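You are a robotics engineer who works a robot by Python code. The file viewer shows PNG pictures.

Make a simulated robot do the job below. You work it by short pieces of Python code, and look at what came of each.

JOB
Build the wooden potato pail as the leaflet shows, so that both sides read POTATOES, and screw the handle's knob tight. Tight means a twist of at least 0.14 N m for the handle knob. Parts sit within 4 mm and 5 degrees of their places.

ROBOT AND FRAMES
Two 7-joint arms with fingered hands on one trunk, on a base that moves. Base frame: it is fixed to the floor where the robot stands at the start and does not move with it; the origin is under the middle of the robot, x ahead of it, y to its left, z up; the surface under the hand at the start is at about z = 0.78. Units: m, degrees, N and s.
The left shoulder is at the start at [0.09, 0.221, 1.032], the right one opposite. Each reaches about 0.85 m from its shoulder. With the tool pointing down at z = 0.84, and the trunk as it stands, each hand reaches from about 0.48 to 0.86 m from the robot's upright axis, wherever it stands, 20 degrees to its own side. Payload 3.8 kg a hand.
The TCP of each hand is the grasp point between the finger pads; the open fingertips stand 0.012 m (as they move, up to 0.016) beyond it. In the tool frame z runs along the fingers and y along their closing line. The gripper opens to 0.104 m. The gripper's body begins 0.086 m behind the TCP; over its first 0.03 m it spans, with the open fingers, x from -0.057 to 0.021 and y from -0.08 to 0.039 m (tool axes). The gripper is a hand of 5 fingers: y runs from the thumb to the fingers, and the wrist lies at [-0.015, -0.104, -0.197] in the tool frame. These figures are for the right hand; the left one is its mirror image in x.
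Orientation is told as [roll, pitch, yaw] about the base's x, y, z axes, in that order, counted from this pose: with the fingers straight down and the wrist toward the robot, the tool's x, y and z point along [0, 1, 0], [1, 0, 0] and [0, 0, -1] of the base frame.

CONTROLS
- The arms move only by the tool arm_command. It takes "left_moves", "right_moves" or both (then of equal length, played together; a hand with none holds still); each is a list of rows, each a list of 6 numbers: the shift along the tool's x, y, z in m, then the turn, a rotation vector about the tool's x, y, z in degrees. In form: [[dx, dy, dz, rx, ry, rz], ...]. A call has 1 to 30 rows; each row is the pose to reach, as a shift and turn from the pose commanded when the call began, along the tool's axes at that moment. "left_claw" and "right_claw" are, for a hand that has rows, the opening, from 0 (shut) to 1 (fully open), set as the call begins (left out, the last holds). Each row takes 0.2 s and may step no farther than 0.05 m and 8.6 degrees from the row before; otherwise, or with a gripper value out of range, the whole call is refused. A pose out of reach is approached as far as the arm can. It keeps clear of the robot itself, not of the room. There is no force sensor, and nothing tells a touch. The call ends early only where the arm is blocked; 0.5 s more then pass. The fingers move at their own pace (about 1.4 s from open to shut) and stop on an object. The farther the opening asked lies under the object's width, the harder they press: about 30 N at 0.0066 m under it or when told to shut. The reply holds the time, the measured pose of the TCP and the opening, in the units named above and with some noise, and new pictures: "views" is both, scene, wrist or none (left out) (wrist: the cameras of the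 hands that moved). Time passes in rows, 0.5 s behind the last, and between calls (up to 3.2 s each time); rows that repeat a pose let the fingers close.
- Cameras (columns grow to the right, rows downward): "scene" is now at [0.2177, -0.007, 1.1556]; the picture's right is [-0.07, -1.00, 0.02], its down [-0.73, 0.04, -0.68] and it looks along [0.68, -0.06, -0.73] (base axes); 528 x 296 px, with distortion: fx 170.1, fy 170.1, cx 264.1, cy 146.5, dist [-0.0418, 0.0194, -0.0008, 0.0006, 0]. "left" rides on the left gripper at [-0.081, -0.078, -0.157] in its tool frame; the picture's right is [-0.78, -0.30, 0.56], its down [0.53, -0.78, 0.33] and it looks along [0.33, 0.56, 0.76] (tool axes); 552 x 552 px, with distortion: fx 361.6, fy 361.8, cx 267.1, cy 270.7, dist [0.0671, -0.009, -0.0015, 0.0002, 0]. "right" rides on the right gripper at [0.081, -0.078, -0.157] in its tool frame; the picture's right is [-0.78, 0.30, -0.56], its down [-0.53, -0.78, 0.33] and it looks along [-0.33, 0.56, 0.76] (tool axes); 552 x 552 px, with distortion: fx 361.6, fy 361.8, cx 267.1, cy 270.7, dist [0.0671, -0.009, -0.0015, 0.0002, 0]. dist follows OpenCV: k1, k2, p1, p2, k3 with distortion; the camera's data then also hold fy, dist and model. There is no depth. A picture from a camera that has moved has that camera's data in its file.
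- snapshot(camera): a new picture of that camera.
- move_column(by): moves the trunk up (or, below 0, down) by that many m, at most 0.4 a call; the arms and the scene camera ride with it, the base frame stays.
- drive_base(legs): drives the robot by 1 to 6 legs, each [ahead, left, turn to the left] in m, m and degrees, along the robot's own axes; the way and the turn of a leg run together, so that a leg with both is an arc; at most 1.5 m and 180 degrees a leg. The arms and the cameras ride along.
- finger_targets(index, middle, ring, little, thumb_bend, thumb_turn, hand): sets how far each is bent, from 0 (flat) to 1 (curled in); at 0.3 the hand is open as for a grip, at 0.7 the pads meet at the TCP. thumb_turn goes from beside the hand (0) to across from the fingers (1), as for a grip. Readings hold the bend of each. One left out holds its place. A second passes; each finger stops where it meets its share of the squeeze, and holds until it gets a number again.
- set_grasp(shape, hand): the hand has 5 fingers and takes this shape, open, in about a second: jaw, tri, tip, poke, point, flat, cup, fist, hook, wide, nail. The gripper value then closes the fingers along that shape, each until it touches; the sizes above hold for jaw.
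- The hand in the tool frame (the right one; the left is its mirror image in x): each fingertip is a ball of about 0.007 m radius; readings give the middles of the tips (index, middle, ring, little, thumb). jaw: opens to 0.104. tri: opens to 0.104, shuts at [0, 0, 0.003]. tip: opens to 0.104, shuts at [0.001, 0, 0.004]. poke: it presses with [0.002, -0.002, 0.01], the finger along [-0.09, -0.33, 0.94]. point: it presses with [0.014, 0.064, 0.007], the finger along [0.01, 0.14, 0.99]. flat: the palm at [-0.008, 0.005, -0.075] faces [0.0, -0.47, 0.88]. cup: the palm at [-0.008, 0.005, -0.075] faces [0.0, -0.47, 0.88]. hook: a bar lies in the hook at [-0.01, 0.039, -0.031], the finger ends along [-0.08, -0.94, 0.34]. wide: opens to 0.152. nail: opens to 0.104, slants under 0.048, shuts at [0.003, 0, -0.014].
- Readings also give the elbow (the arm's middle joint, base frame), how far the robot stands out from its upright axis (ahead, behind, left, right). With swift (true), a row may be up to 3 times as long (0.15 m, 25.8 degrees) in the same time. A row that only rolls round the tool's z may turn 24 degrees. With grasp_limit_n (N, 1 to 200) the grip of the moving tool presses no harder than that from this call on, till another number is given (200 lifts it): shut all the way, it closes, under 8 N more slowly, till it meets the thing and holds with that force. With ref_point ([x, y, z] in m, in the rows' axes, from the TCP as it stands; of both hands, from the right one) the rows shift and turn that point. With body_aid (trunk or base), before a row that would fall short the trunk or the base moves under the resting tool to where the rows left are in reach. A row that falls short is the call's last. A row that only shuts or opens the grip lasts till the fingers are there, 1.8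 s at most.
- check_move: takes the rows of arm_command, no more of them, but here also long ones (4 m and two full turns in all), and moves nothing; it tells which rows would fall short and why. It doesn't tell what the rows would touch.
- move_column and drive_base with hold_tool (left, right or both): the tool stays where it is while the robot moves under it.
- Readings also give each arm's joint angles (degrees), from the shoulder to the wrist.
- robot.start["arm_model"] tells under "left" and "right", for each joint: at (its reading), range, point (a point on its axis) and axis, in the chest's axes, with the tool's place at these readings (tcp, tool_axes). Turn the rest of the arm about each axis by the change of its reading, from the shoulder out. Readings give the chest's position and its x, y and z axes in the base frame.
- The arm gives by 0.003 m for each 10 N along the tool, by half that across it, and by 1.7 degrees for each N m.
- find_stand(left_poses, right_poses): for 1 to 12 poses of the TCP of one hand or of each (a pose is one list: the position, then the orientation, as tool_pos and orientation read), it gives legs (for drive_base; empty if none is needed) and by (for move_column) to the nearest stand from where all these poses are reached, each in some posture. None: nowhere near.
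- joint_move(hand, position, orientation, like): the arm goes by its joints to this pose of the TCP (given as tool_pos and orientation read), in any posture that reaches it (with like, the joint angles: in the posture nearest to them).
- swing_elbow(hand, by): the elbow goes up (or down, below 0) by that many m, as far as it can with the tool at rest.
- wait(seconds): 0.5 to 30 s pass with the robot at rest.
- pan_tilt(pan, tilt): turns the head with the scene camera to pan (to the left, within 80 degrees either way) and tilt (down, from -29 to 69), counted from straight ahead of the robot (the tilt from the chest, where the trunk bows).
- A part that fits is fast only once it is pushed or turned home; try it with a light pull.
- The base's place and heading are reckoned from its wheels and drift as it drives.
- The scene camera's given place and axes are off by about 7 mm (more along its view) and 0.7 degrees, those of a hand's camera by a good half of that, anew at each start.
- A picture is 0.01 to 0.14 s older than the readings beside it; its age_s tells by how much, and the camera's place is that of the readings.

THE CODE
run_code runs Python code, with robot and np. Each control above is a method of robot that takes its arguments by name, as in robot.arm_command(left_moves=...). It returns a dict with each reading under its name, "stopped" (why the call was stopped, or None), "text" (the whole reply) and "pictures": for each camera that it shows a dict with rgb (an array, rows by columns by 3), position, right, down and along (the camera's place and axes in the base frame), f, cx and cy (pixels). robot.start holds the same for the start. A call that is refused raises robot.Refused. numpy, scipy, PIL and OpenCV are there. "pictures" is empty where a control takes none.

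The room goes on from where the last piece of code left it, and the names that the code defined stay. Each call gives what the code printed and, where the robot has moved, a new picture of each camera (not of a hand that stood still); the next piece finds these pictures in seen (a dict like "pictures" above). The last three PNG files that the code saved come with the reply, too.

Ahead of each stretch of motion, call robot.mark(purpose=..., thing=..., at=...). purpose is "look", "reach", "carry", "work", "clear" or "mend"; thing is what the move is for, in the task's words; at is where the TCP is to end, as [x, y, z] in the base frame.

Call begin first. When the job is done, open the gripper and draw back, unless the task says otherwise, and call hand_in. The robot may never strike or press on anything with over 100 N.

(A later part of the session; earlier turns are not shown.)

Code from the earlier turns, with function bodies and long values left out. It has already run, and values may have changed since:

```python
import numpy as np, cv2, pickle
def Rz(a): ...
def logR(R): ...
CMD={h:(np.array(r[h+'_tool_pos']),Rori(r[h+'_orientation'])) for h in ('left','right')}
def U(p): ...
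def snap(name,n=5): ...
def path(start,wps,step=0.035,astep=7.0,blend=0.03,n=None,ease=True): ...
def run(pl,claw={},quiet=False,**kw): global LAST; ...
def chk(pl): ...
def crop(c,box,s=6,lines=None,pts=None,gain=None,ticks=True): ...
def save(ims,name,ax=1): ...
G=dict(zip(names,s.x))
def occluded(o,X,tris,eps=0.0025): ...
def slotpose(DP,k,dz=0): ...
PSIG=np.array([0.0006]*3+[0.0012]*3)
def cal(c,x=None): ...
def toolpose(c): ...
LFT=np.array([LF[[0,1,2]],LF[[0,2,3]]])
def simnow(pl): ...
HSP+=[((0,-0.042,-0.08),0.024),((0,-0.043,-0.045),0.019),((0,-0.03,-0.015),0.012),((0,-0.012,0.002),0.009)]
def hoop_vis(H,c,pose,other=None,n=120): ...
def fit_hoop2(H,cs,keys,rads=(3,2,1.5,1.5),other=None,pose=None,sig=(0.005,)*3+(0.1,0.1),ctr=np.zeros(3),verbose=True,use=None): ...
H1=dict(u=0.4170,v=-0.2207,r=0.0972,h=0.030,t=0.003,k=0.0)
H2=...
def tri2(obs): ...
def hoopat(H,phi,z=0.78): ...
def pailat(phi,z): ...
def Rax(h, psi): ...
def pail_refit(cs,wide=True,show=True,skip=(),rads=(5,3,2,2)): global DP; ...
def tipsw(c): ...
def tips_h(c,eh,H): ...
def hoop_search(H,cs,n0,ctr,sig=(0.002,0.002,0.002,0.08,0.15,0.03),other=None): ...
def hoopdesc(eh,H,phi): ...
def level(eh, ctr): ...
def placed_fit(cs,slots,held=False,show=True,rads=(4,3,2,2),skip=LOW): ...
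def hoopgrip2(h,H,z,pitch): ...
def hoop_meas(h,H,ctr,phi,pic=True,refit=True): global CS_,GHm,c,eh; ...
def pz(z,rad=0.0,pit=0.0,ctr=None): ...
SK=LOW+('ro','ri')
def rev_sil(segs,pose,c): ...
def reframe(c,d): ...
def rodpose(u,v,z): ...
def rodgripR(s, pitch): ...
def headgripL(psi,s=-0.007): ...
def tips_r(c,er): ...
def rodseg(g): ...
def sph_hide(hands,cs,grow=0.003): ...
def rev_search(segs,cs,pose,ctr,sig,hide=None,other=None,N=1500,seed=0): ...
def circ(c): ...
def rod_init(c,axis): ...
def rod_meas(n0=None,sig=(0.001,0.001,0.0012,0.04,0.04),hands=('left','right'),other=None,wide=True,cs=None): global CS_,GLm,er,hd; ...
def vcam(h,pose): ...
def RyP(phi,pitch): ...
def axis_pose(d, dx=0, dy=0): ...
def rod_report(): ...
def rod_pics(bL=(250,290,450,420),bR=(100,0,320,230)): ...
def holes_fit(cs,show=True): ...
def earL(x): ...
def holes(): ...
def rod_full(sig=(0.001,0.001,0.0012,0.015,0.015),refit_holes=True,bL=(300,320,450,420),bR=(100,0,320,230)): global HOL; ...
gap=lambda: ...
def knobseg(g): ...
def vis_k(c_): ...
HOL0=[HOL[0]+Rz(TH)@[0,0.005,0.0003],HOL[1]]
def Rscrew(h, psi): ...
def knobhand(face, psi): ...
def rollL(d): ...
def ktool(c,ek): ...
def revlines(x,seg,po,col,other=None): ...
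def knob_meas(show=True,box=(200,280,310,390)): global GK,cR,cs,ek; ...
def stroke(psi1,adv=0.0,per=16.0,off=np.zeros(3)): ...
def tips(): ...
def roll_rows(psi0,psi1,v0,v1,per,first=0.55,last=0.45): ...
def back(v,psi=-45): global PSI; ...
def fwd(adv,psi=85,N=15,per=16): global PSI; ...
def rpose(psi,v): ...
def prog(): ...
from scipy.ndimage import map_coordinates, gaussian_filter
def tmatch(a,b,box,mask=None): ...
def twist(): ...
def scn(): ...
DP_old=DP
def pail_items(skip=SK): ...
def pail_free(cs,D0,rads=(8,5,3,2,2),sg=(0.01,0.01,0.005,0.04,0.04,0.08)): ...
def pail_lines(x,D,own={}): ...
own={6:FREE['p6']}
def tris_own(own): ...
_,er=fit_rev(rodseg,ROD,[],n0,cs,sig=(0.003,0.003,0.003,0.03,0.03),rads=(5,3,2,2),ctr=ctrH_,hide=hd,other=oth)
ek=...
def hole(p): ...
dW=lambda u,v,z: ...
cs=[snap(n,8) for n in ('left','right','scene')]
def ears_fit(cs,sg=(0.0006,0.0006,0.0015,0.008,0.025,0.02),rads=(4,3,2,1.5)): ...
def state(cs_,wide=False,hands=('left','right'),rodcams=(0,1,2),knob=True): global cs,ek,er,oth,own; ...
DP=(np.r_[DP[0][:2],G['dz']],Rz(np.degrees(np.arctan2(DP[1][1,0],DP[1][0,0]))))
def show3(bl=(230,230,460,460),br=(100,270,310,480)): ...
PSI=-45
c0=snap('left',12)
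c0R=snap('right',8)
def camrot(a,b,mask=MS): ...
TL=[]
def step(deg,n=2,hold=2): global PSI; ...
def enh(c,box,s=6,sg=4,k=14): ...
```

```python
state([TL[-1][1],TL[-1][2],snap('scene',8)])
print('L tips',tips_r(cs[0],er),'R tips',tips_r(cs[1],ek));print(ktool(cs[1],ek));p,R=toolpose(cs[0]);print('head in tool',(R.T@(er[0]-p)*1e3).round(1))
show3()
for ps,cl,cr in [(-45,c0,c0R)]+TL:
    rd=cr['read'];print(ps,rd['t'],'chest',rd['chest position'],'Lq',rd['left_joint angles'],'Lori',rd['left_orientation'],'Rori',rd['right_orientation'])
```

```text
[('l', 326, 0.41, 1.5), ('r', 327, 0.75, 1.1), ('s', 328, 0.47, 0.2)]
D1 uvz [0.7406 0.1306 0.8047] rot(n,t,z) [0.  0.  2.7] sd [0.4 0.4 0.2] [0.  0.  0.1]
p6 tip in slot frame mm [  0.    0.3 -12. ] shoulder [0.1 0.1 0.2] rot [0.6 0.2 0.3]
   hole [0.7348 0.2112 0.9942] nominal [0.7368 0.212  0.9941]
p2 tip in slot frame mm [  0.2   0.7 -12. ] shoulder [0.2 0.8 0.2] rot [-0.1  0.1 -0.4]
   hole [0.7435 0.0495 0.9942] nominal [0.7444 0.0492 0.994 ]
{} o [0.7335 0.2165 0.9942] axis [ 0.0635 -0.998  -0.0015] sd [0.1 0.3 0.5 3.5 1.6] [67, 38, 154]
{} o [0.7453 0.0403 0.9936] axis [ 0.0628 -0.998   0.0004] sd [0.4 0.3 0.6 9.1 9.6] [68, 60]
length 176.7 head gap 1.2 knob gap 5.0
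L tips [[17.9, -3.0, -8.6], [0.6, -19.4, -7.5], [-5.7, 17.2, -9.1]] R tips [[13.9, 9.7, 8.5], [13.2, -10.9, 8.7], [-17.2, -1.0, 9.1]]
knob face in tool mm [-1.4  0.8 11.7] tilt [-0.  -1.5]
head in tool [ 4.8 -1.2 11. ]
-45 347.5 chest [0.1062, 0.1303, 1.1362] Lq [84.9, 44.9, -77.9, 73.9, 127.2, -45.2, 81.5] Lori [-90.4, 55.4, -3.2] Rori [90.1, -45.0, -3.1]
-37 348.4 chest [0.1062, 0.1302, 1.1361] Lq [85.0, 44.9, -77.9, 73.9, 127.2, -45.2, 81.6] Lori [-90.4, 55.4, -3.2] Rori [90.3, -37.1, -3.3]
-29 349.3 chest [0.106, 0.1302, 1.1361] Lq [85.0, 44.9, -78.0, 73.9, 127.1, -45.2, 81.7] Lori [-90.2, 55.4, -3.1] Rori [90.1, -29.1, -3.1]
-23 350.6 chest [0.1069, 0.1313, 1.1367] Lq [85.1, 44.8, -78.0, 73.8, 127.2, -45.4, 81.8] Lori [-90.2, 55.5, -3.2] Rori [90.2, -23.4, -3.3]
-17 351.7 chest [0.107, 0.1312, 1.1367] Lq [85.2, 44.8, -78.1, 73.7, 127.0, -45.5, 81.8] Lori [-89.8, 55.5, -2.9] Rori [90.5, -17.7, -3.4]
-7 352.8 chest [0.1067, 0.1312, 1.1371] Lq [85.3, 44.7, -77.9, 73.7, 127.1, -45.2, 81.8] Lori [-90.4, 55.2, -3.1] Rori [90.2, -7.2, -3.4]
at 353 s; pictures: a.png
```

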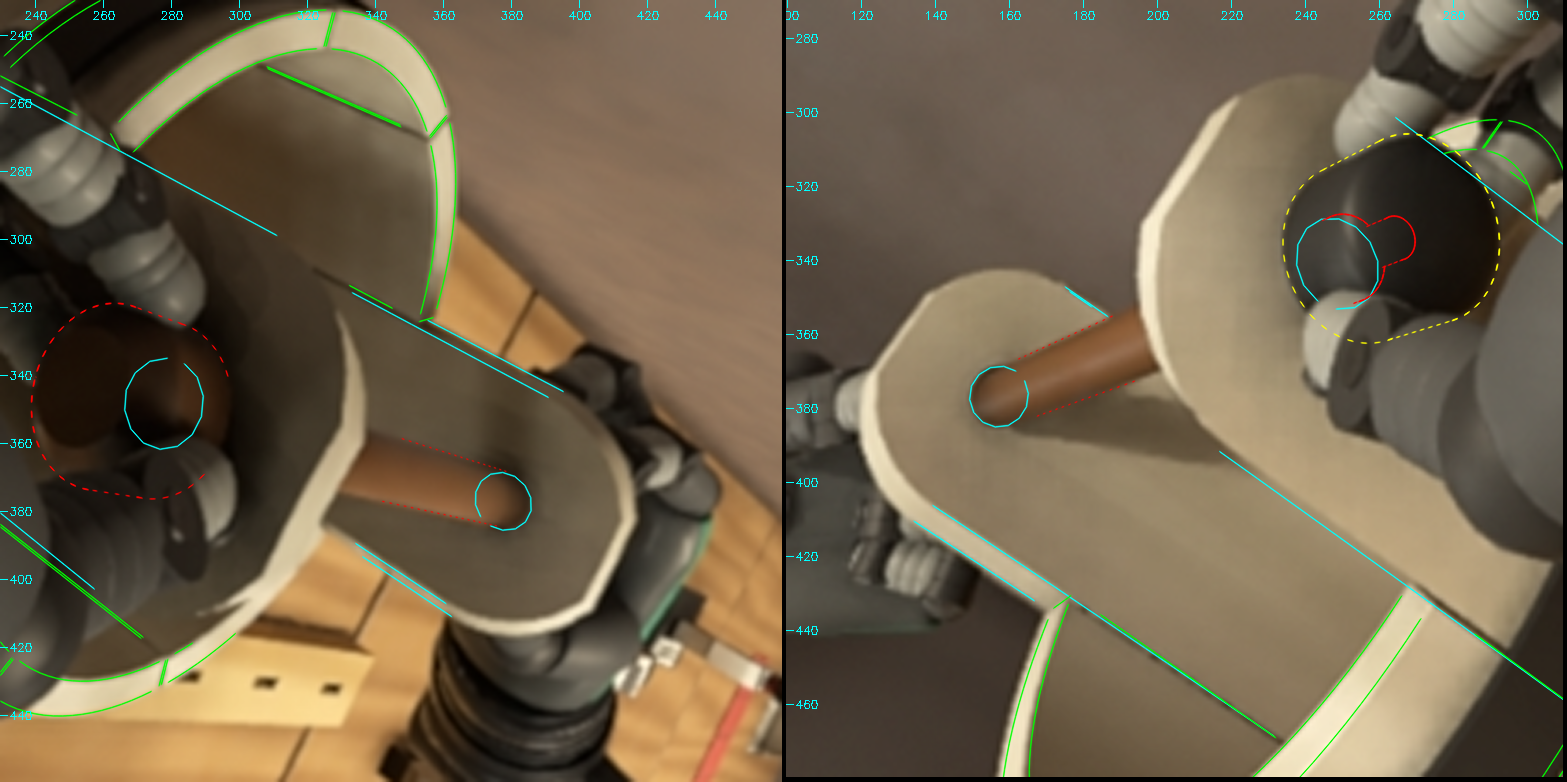

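```python
print(PSIG)
Dk=DP;PS0=PSIG.copy()
res=[]
for ps,cl,cr in [(-45,c0,c0R)]+TL:
    DP=Dk
    for x in (cl,cr): x['raw']['pp']=np.zeros(6)
    PSIG[3:]=0.004
    pail_refit([cal(cl),cal(cr)],wide=False,skip=SK,rads=(4,3,2,1.5,1.5),show=False)
    PSIG[:]=PS0
    pR=toolpose(cal(cr));pL=toolpose(cal(cl));Rc=CMD['right'][1]@Rz(ps-PSI)
    print(ps,'R true-cmd deg',np.degrees(U(logR(pR[1]@Rc.T))).round(2),'pos',(U(pR[0]-CMD['right'][0])*1e3).round(1),'L',np.degrees(U(logR(pL[1]@CMD['left'][1].T))).round(2),(U(pL[0]-CMD['left'][0])*1e3).round(1))
DP=Dk
```

```text
[0.0006 0.0006 0.0006 0.0012 0.0012 0.0012]
-45 R true-cmd deg [0.01 0.31 0.19] pos [ 0.4  2.2 -0.1] L [-0.21  0.24  0.18] [-1.9  1.4  0.4]
-37 R true-cmd deg [ 0.1  -0.14  0.18] pos [0.  2.4 0.5] L [-0.21  0.27  0.15] [-2.1  1.2  0.7]
-29 R true-cmd deg [ 0.11 -0.25  0.45] pos [1.3 3.  0.6] L [-0.26  0.22  0.1 ] [-1.3  2.   0.5]
-23 R true-cmd deg [ 0.3  -0.57 -0.03] pos [-0.4  1.6  2.3] L [-0.19  0.49 -0.11] [-2.   2.   0.5]
-17 R true-cmd deg [ 0.55 -0.84  0.18] pos [-0.7  1.1  2.8] L [-0.05  0.3  -0.16] [-2.4  1.   0.4]
-7 R true-cmd deg [ 0.02 -0.2  -0.31] pos [ 0.5 -0.4  2. ] L [-0.38 -0.11  0.12] [-0.8  1.   3.8]
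at 353 s; pictures: none, as the robot has not moved
```

```python
AX=DP[1]@(DP_old[1].T@(HOL0[0]-HOL0[1]));AX[2]=0;AX/=np.linalg.norm(AX);print(U(AX))
def Rside(h,phi,tau):
    up=np.array([0,0,1.]);f=np.cross(AX,up);z0=np.sin(np.radians(phi))*f-np.cos(np.radians(phi))*up;y=np.cos(np.radians(phi))*f+np.sin(np.radians(phi))*up
    z=np.cos(np.radians(tau))*z0+np.sin(np.radians(tau))*AX*(1 if h=='right' else -1);return np.c_[np.cross(y,z),y,z]
hL,hR=hole(slotpose(DP,6)),hole(slotpose(DP,2))
CL=hL+AX*(G['T']/2+0.001+0.008)-[0,0,0.0006];CR=hR-AX*(G['T']/2+0.003+0.009)-[0,0,0.0006];print(U(CL),U(CR))
def sidepose(h,C,phi,tau,d=0.0):
    R=Rside(h,phi,tau);return C-R@[0,0,0.0035+d],R
for h,C in (('left',CL),('right',CR)):
    sg=1 if h=='left' else -1
    for phi in (35,20,5,-10,-25):
        out=(CMD[h][0]+AX*sg*0.03,CMD[h][1]);pre=sidepose(h,C,phi,20,0.04);pre=(pre[0]+AX*sg*0.01,pre[1])
        pl=path(CMD[h],[out,pre,sidepose(h,C,phi,20)],step=0.03,astep=7.5,blend=0.02)
        print(phi,end=' ');simnow({h:pl})
print(len(HSP));print(np.round(np.array(HSP)*1e3).astype(int).tolist())
```

```text
[-0.0404  0.9992  0.    ]
[0.7362 0.2253 0.9935] [0.745  0.0329 0.9934]
35 left 19 err 0.0001 q [98, 48, -96, 107, 13, -44, 100] elbow [0.35 0.56 1.12] arm clr (0.015, 18) hand clr (0.055, 16) margin (32, 4, 15)
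20 left 18 err 0.0 q [105, 45, -97, 100, 44, -44, 83] elbow [0.36 0.55 1.15] arm clr (0.056, 17) hand clr (0.106, 17) margin (36, 5, 0)
5 left 16 err 0.0002 q [108, 40, -96, 88, 71, -51, 66] elbow [0.37 0.53 1.16] arm clr (0.059, 0) hand clr (0.161, 15) margin (36, 5, 0)
-10 left 15 err 0.0002 q [107, 32, -93, 72, 89, -62, 52] elbow [0.39 0.49 1.17] arm clr (0.059, 0) hand clr (0.165, 0) margin (36, 5, 0)
-25 left 15 err 0.0001 q [107, 19, -91, 47, 102, -76, 40] elbow [0.41 0.43 1.17] arm clr (0.057, 8) hand clr (0.165, 0) margin (34, 4, 11)
35 right 14 err 0.0002 q [63, 47, -53, 105, 23, -41, 63] elbow [ 0.32 -0.28  1.02] arm clr (0.064, 13) hand clr (0.079, 13) margin (33, 5, 0)
20 right 14 err 0.0002 q [78, 46, -63, 98, 47, -50, 56] elbow [ 0.35 -0.27  1.07] arm clr (0.097, 13) hand clr (0.124, 13) margin (33, 5, 0)
5 right 14 err 0.0002 q [87, 41, -67, 86, 65, -60, 48] elbow [ 0.37 -0.25  1.09] arm clr (0.123, 13) hand clr (0.177, 13) margin (33, 5, 0)
-10 right 14 err 0.0002 q [94, 32, -70, 68, 78, -72, 40] elbow [ 0.4  -0.21  1.12] arm clr (0.133, 13) hand clr (0.226, 0) margin (33, 5, 0)
-25 right 15 err 0.0002 q [99, 18, -72, 41, 86, -84, 30] elbow [ 0.42 -0.14  1.14] arm clr (0.084, 12) hand clr (0.225, 0) margin (27, 4, 11)
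29
Traceback (most recent call last):
  File "code205", line 15, in <module>
    print(len(HSP));print(np.round(np.array(HSP)*1e3).astype(int).tolist())
                                   ~~~~~~~~^^^^^
ValueError: setting an array element with a sequence. The requested array has an inhomogeneous shape after 2 dimensions. The detected shape was (29, 2) + inhomogeneous part.
at 353 s; pictures: none, as the robot has not moved
```

```python
robot.mark(purpose='clear',thing='handle knob',at=[float(x) for x in CMD['right'][0]])
r=run({'left':[CMD['left']]*2,'right':[CMD['right']]*2},claw={'left':0.42,'right':0.42});tips()
c=snap('left',12);cr=snap('right',8);print(*camrot(c0,c))
state([c,cr,snap('scene',8)])
pR=toolpose(cs[1]);print('R true-cmd deg',np.degrees(U(logR(pR[1]@CMD['right'][1].T))).round(2),(U(pR[0]-CMD['right'][0])*1e3).round(1))
print('L tips',tips_r(cs[0],er),'R tips',tips_r(cs[1],ek));print(ktool(cs[1],ek));p,R=toolpose(cs[0]);print('head in tool',(R.T@(er[0]-p)*1e3).round(1))
print([(np.round(np.array(a)*1e3).astype(int).tolist(),round(b*1e3)) for a,b in HSP])
show3()
```

```text
left uvz [0.7368 0.2294 0.9925] err mm [-1.3  2.6  0.5] deg [-0.2  0.1  0.1] open 0.0444 q [ 85.  45. -78.  74. 127. -45.  81.] elb [0.35 0.55 1.08]
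right uvz [0.7464 0.0288 0.9923] err mm [ 1.4  0.2 -0.2] deg [-0.1  0.1 -0.3] open 0.044 q [ 50.  30. -28.  67. 130. -44.  -1.] elb [ 0.32 -0.21  0.95]
R [[8.0, 29.7, 3.4], [-9.3, 29.5, 4.3], [0.1, -29.9, 3.0]] L [[-8.1, 28.7, 4.2], [8.8, 28.9, 3.5], [0.7, -30.5, 2.7]]
[-0.21 -0.04 -0.37] [ 0.165 -0.284 -0.004]
[('l', 329, 0.41, 1.5), ('r', 330, 0.36, 1.2), ('s', 331, 0.39, 0.3)]
D1 uvz [0.7405 0.1303 0.8047] rot(n,t,z) [ 0.  -0.   2.6] sd [0.4 0.4 0.2] [0.  0.  0.1]
p6 tip in slot frame mm [  0.    0.5 -11.9] shoulder [0.1 0.5 0.2] rot [0.1 0.2 0.8]
   hole [0.737  0.2109 0.9943] nominal [0.7367 0.2117 0.9941]
p2 tip in slot frame mm [ -0.1  -0.1 -12. ] shoulder [-0.1 -0.1  0.1] rot [-0.1 -0.1 -0.1]
   hole [0.7439 0.0483 0.9942] nominal [0.7442 0.0489 0.9941]
{} o [0.7365 0.2165 0.994 ] axis [ 0.0464 -0.9989 -0.0017] sd [0.1 0.3 0.4 2.9 1.3] [90, 46, 148]
{} o [0.7452 0.0409 0.9937] axis [ 0.0461 -0.9989 -0.0007] sd [0.3 0.3 0.5 8.5 9.2] [76, 42]
length 175.8 head gap 1.3 knob gap 3.1
R true-cmd deg [-0.05  0.06 -0.2 ] [0.2 0.1 0. ]
L tips [[23.6, -20.6, -8.5], [9.9, -30.4, -9.3], [-17.5, 22.9, -10.4]] R tips [[28.0, 10.4, 9.0], [29.9, -6.8, 8.2], [-30.2, -4.6, 9.0]]
knob face in tool mm [ 1.1  0.6 12.2] tilt [ 0.1 -0.5]
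head in tool [-0.6 -1.6 12.9]
[([81, -78, -157], 28), ([45, -75, -155], 15), ([-15, -104, -197], 45), ([-15, -71, -153], 42), ([-15, -50, -125], 35), ([-38, 18, -80], 20), ([-38, -10, -100], 20), ([-17, 18, -80], 20), ([-17, -10, -100], 20), ([3, 18, -80], 20), ([3, -10, -100], 20), ([9, 26, -65], 12), ([9, 35, -35], 10), ([9, 24, -12], 9), ([9, 10, 3], 8), ([-9, 26, -65], 12), ([-9, 35, -35], 10), ([-9, 24, -12], 9), ([-9, 10, 3], 8), ([-28, 28, -60], 11), ([-28, 26, -38], 10), ([-28, 4, -40], 9), ([-46, 28, -60], 11), ([-46, 26, -38], 10), ([-46, 4, -40], 9), ([0, -42, -80], 24), ([0, -43, -45], 19), ([0, -30, -15], 12), ([0, -12, 2], 9)]
at 355 s; pictures: scene, right, left, a.png
```

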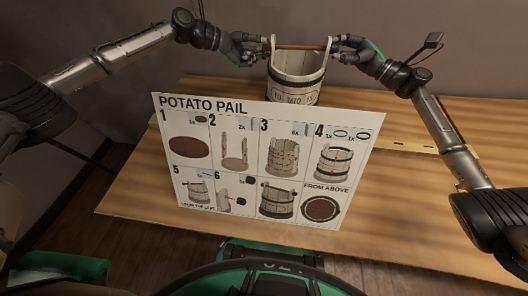

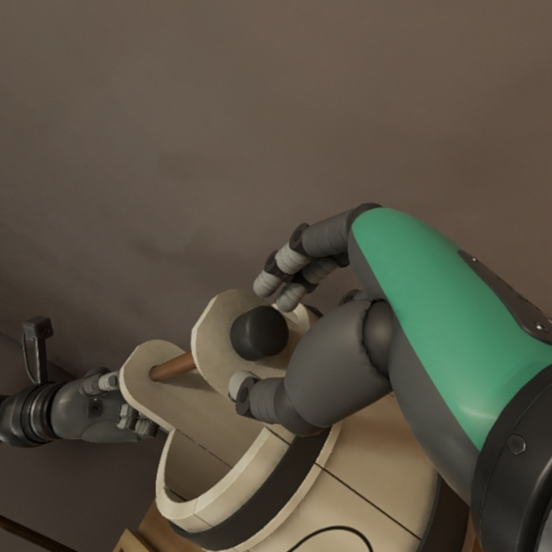

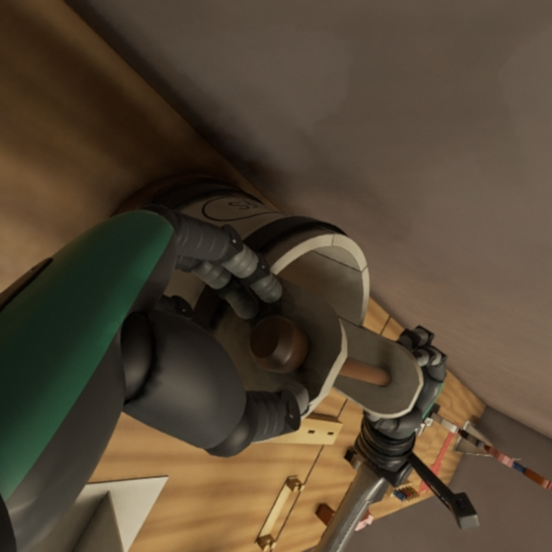

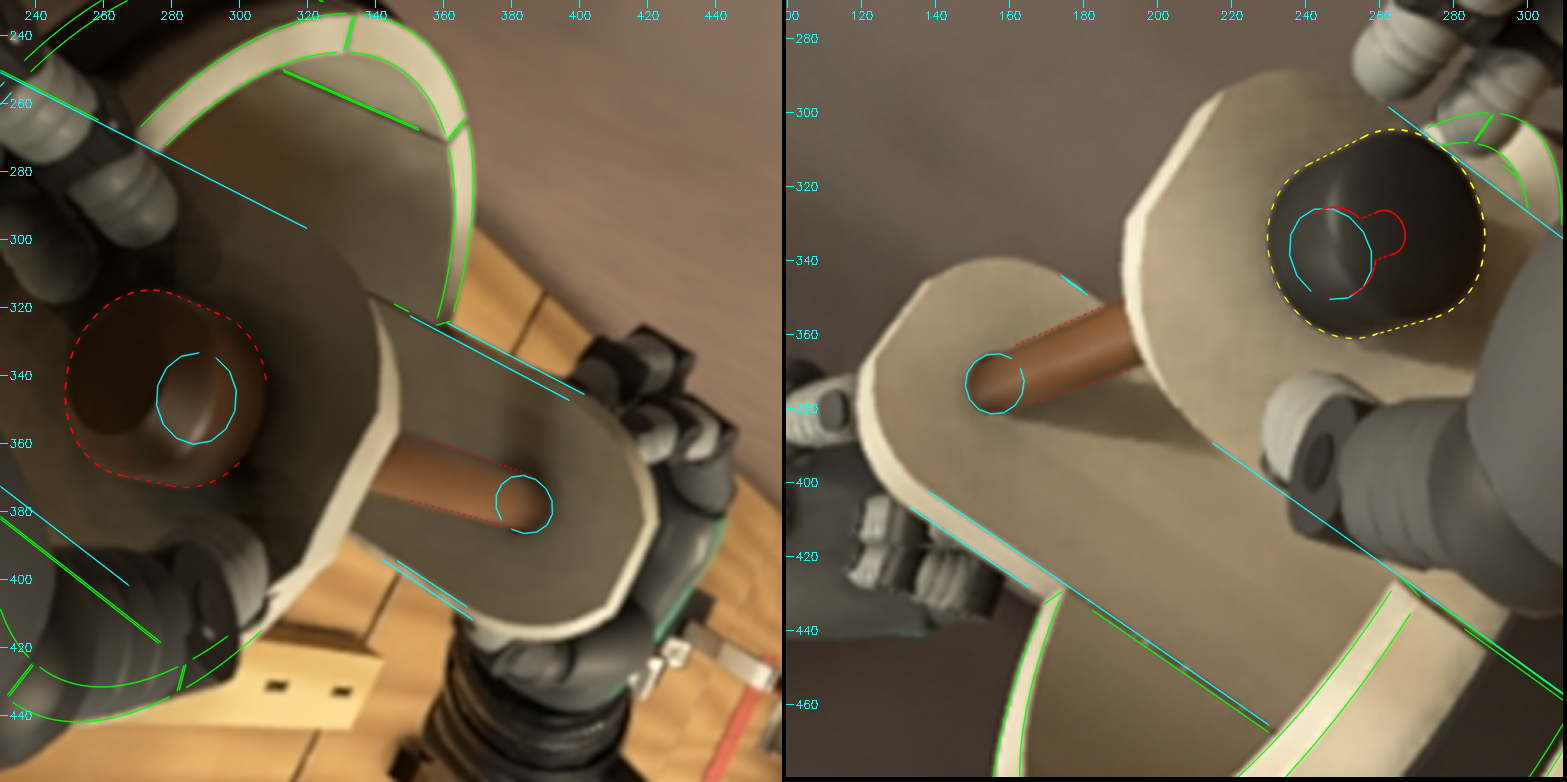

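```python
gL=(CMD['left'][0]+AX*0.11+[0,0,0.02],CMD['left'][1]);gR=(CMD['right'][0]-AX*0.11+[0,0,0.02],CMD['right'][1])
plL=path(CMD['left'],[(CMD['left'][0]+AX*0.035,CMD['left'][1]),gL],step=0.022,blend=0.015)
plR=path(CMD['right'],[(CMD['right'][0]-AX*0.035,CMD['right'][1]),gR],step=0.022,blend=0.015,n=len(plL))
simnow({'left':plL,'right':plR});chk({'left':plL,'right':plR})
```

```text
left 7 err 0.0002 q [85, 52, -73, 67, 133, -58, 72] elbow [0.33 0.58 1.09] arm clr (0.057, 0) hand clr (0.165, 0) margin (31, 5, 5)
right 7 err 0.0002 q [55, 36, -24, 55, 134, -59, -3] elbow [ 0.33 -0.24  0.98] arm clr (0.136, 0) hand clr (0.223, 0) margin (30, 5, 4)
every row is in reach
at 355 s; pictures: scene
```

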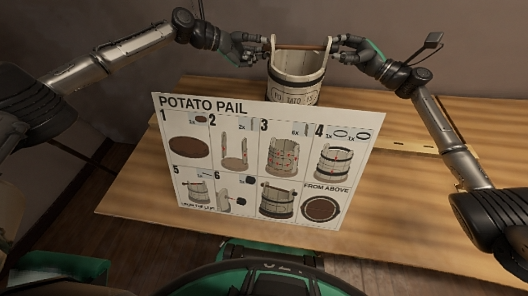

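```python
robot.mark(purpose='clear',thing='potato pail',at=[float(x) for x in gR[0]])
r=run({'left':plL,'right':plR})
state([snap(n,10) for n in ('left','right','scene')])
save([crop(cs[0],(130,150,500,520),2.2),crop(cs[1],(40,200,392,552),2.3)],'a.png')
save([crop(cs[2],(240,15,360,115),9)],'b.png')
print(H1,H2)
```

```text
left uvz [0.7317 0.3373 1.0109] err mm [-2.   0.5 -1.1] deg [-0.2  0.1  0.1] open 0.0444 q [ 85.  53. -73.  68. 133. -58.  72.] elb [0.33 0.58 1.09]
right uvz [ 0.7506 -0.0816  1.0138] err mm [ 1.2 -0.3  1.3] deg [-0.1  0.1 -0.3] open 0.044 q [ 54.  36. -22.  56. 132. -59.  -2.] elb [ 0.33 -0.24  0.97]
[('l', 332, 0.3, 0.7), ('r', 333, 0.33, 1.2), ('s', 334, 0.4, 0.2)]
D1 uvz [0.7408 0.1305 0.8048] rot(n,t,z) [ 0.  -0.   2.6] sd [0.4 0.4 0.2] [0.  0.  0.1]
p6 tip in slot frame mm [  0.    0.1 -12.2] shoulder [-0.   0.1 -0.1] rot [-0.1 -0.1  0.7]
   hole [0.7375 0.2123 0.9941] nominal [0.737  0.2119 0.9942]
p2 tip in slot frame mm [  0.   -0.3 -12.4] shoulder [-0.1 -0.3 -0.2] rot [-0.1 -0.4  0.1]
   hole [0.7444 0.0478 0.994 ] nominal [0.7445 0.0491 0.9942]
{} o [0.7373 0.2152 0.9944] axis [ 0.044  -0.999  -0.0071] sd [0.2 0.4 0.7 4.5 2.2] [87, 21, 167]
{} o [0.7454 0.0412 0.9937] axis [ 0.0443 -0.999  -0.0055] sd [0.3 0.3 0.7 9.3 9.2] [74, 55]
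length 174.2 head gap -1.3 knob gap 2.3
{'u': np.float64(0.41719955787734736), 'v': np.float64(-0.21974007191186123), 'r': 0.0972, 'h': 0.03, 't': 0.003, 'k': 0.0} {'u': np.float64(0.7250163993949322), 'v': np.float64(0.3616122801469619), 'r': np.float64(0.09156555715594167), 'h': 0.0178, 't': 0.003, 'k': 0.0}
at 357 s; pictures: scene, right, left, a.png, b.png
```

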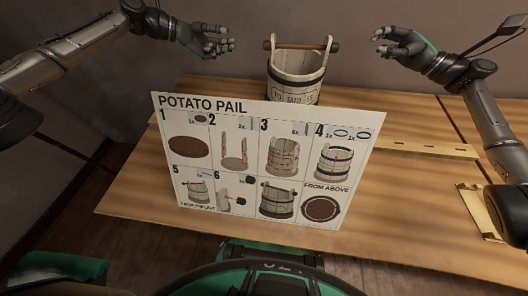

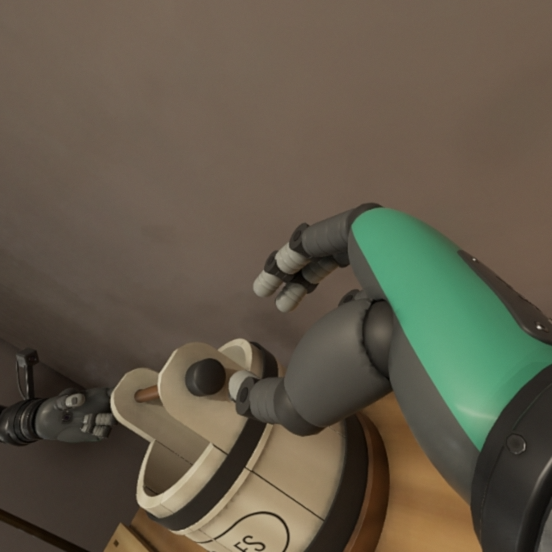

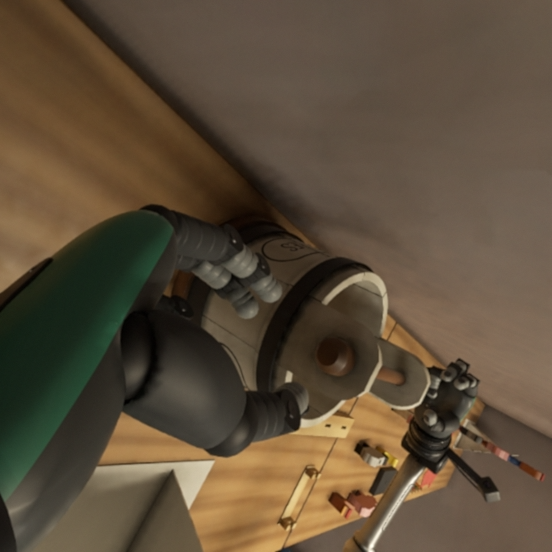

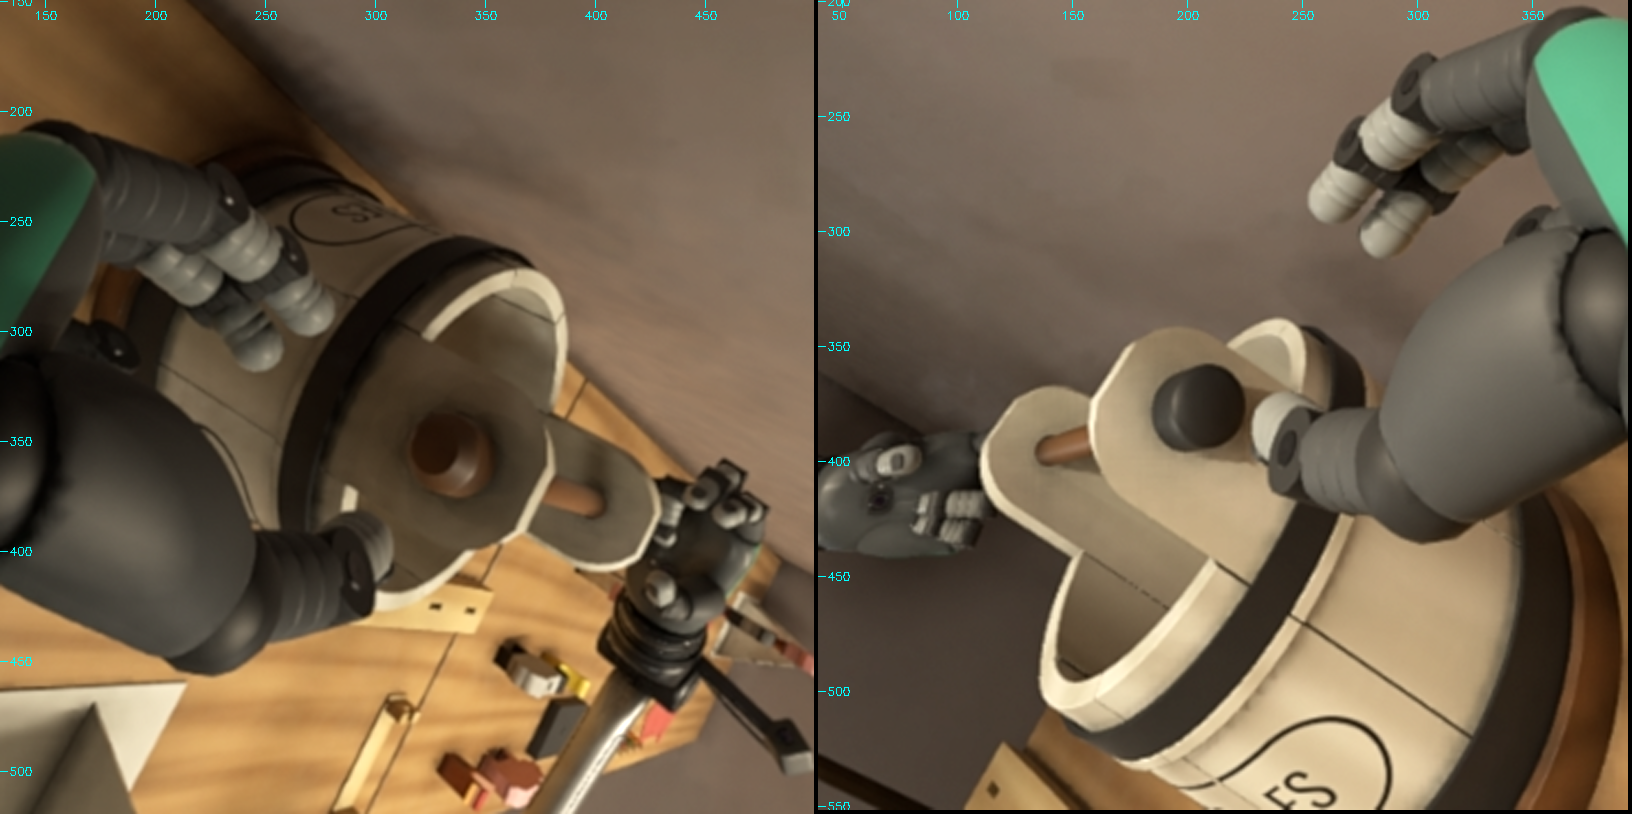

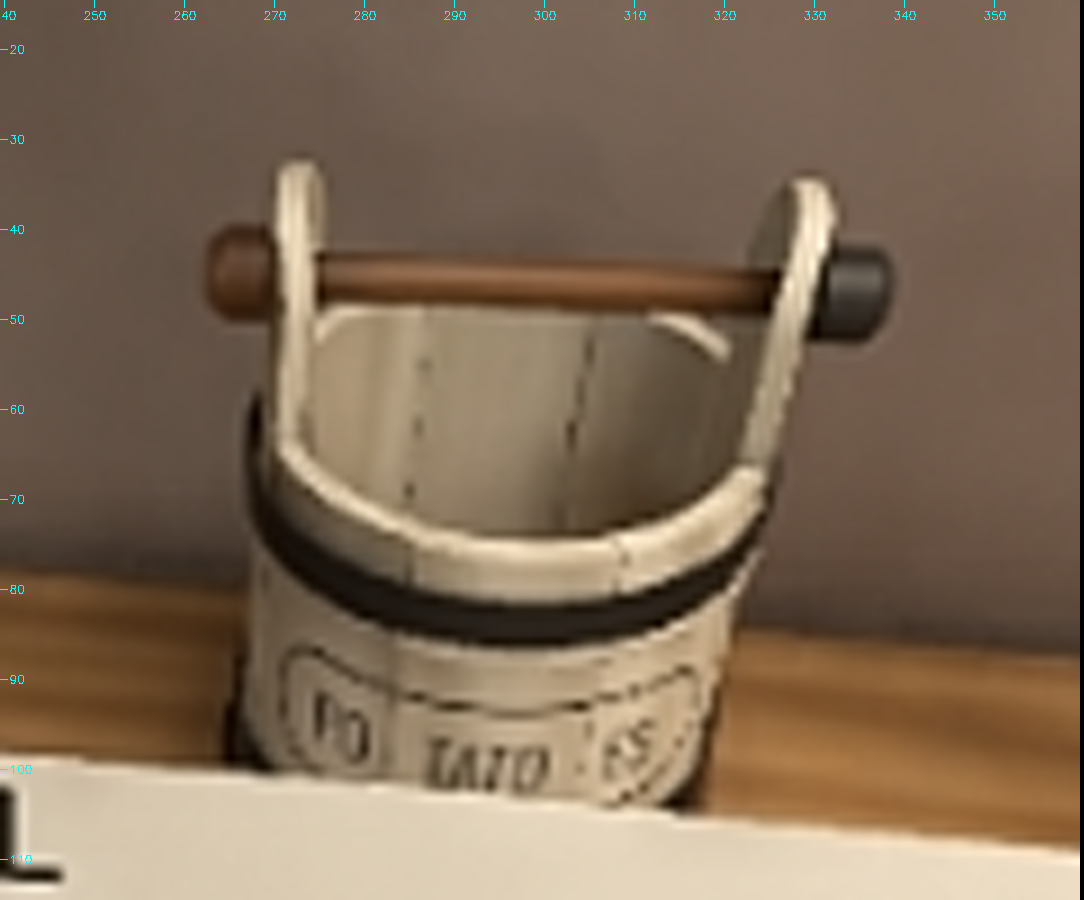

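```python
cs2=cs+[cal(c),cal(cr)]
oth=np.vstack([tris_own(own),LFT])
for nm,H,z in (('wide',H1,0.8048),('narrow',H2,0.923)):
    g,po=fit_hoop2(H,cs2,[],other=oth,pose=(np.r_[DP[0][:2],z],np.eye(3)),sig=(0.002,0.002,0.002,0.02,0.02))
    print(nm,'off mm',(U(po[0]-np.r_[DP[0][:2],z])*1e3).round(1),'tilt deg',round(np.degrees(np.arccos(po[1][2,2])),2))
    own['h'+nm]=po
placed_fit(cs2,[0,1,3,4,5,7],skip=SK)
def hl(x):
    L=[]
    for nm,H in (('wide',H1),('narrow',H2)):
        po=own['h'+nm];X,T,ok,_=hoop_vis(H,x,po);Xw=X@po[1].T+po[0];Tw=T@po[1].T;ok=ok&~occluded(np.array(x['position']),Xw,oth)
        L+=[(np.array([p-0.001*t,p+0.001*t]),(255,0,0)) for p,t in zip(Xw[ok],Tw[ok])]
    return L
save([crop(cs[0],(160,190,450,450),2.8,pail_lines(cs[0],DP)+hl(cs[0])),crop(cs[1],(100,310,400,552),2.8,pail_lines(cs[1],DP)+hl(cs[1]))],'a.png')
print(U(DP[0]),G['du'],G['dvv'],G['dyaw'])
```

```text
{} sd [0.3 0.5 0.2 5.9 5.7] [66, 44, 49, 45, 18]
wide off mm [-0.4 -0.2 -0. ] tilt deg 0.32
{} sd [0.1 0.3 0.1 2.7 2.4] [107, 124, 123, 63, 74]
narrow off mm [ 0.4  0.4 -0.8] tilt deg 0.32
p0 tip in slot frame mm [  0.3  -0.2 -12.2] shoulder [ 0.3 -0.3 -0.1] rot [ 0.2 -0.3  0.5]
p1 tip in slot frame mm [  0.5  -0.5 -12.1] shoulder [ 0.5 -0.5  0.1] rot [ 0.  -0.3  0.8]
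p3 tip in slot frame mm [ -0.1  -0.  -12. ] shoulder [-0.1 -0.1  0.2] rot [0.3 0.1 0.5]
p4 tip in slot frame mm [ -0.8  -0.3 -11.9] shoulder [-0.7 -0.4  0.3] rot [0.3 0.5 0.2]
p5 tip in slot frame mm [ -0.2  -0.1 -12.4] shoulder [-0.1 -0.1 -0.3] rot [0.2 0.3 0.2]
p7 tip in slot frame mm [  0.1   0.1 -11.8] shoulder [0.2 0.2 0.4] rot [-0.1  0.4 -0.7]
[0.7408 0.1305 0.8048] 0.7456525112991598 0.12721820644167542 -0.34628867470227587
at 357 s; pictures: a.png
```

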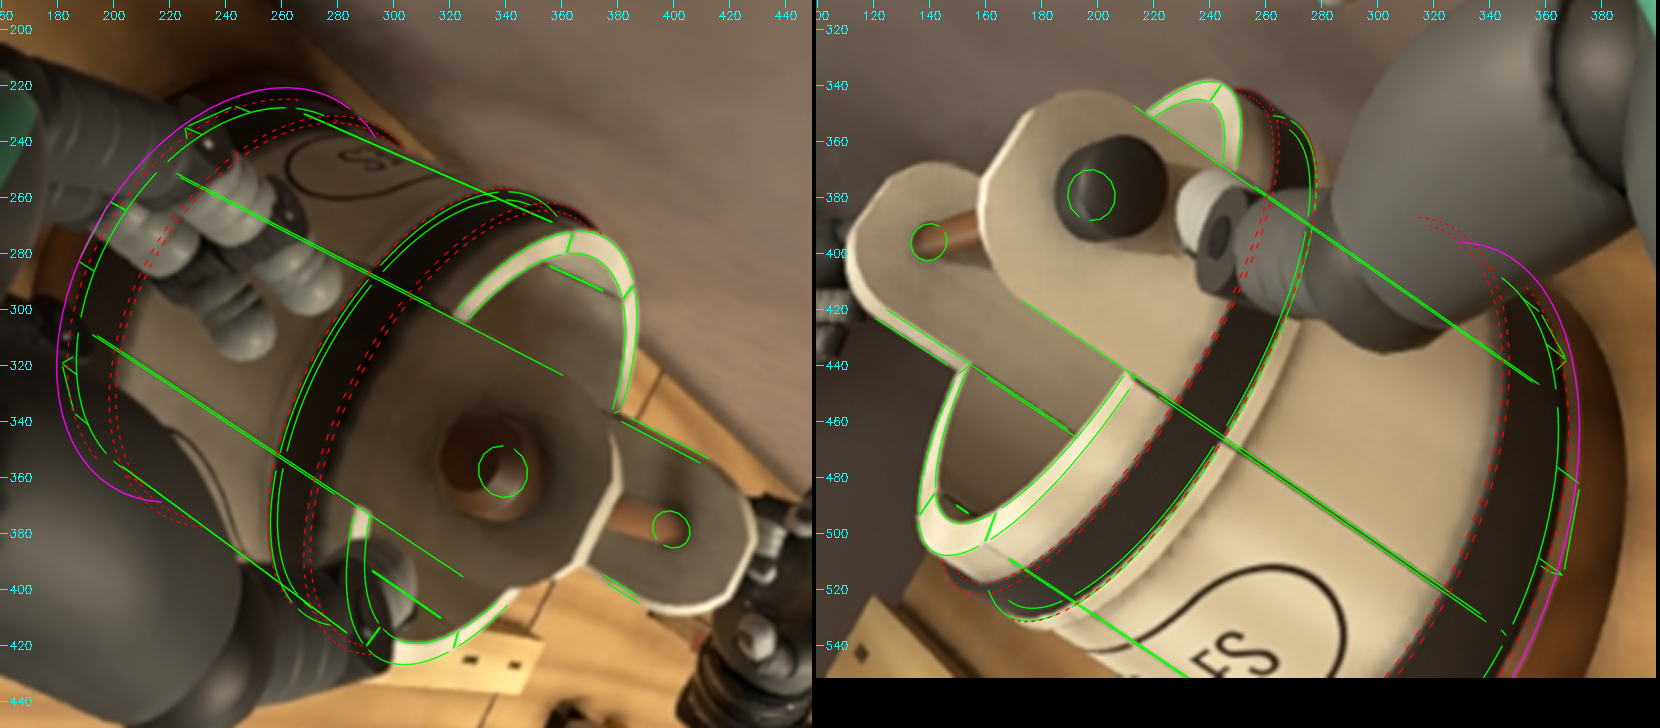

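Request:
hand_in()

```text
Handed in.
```

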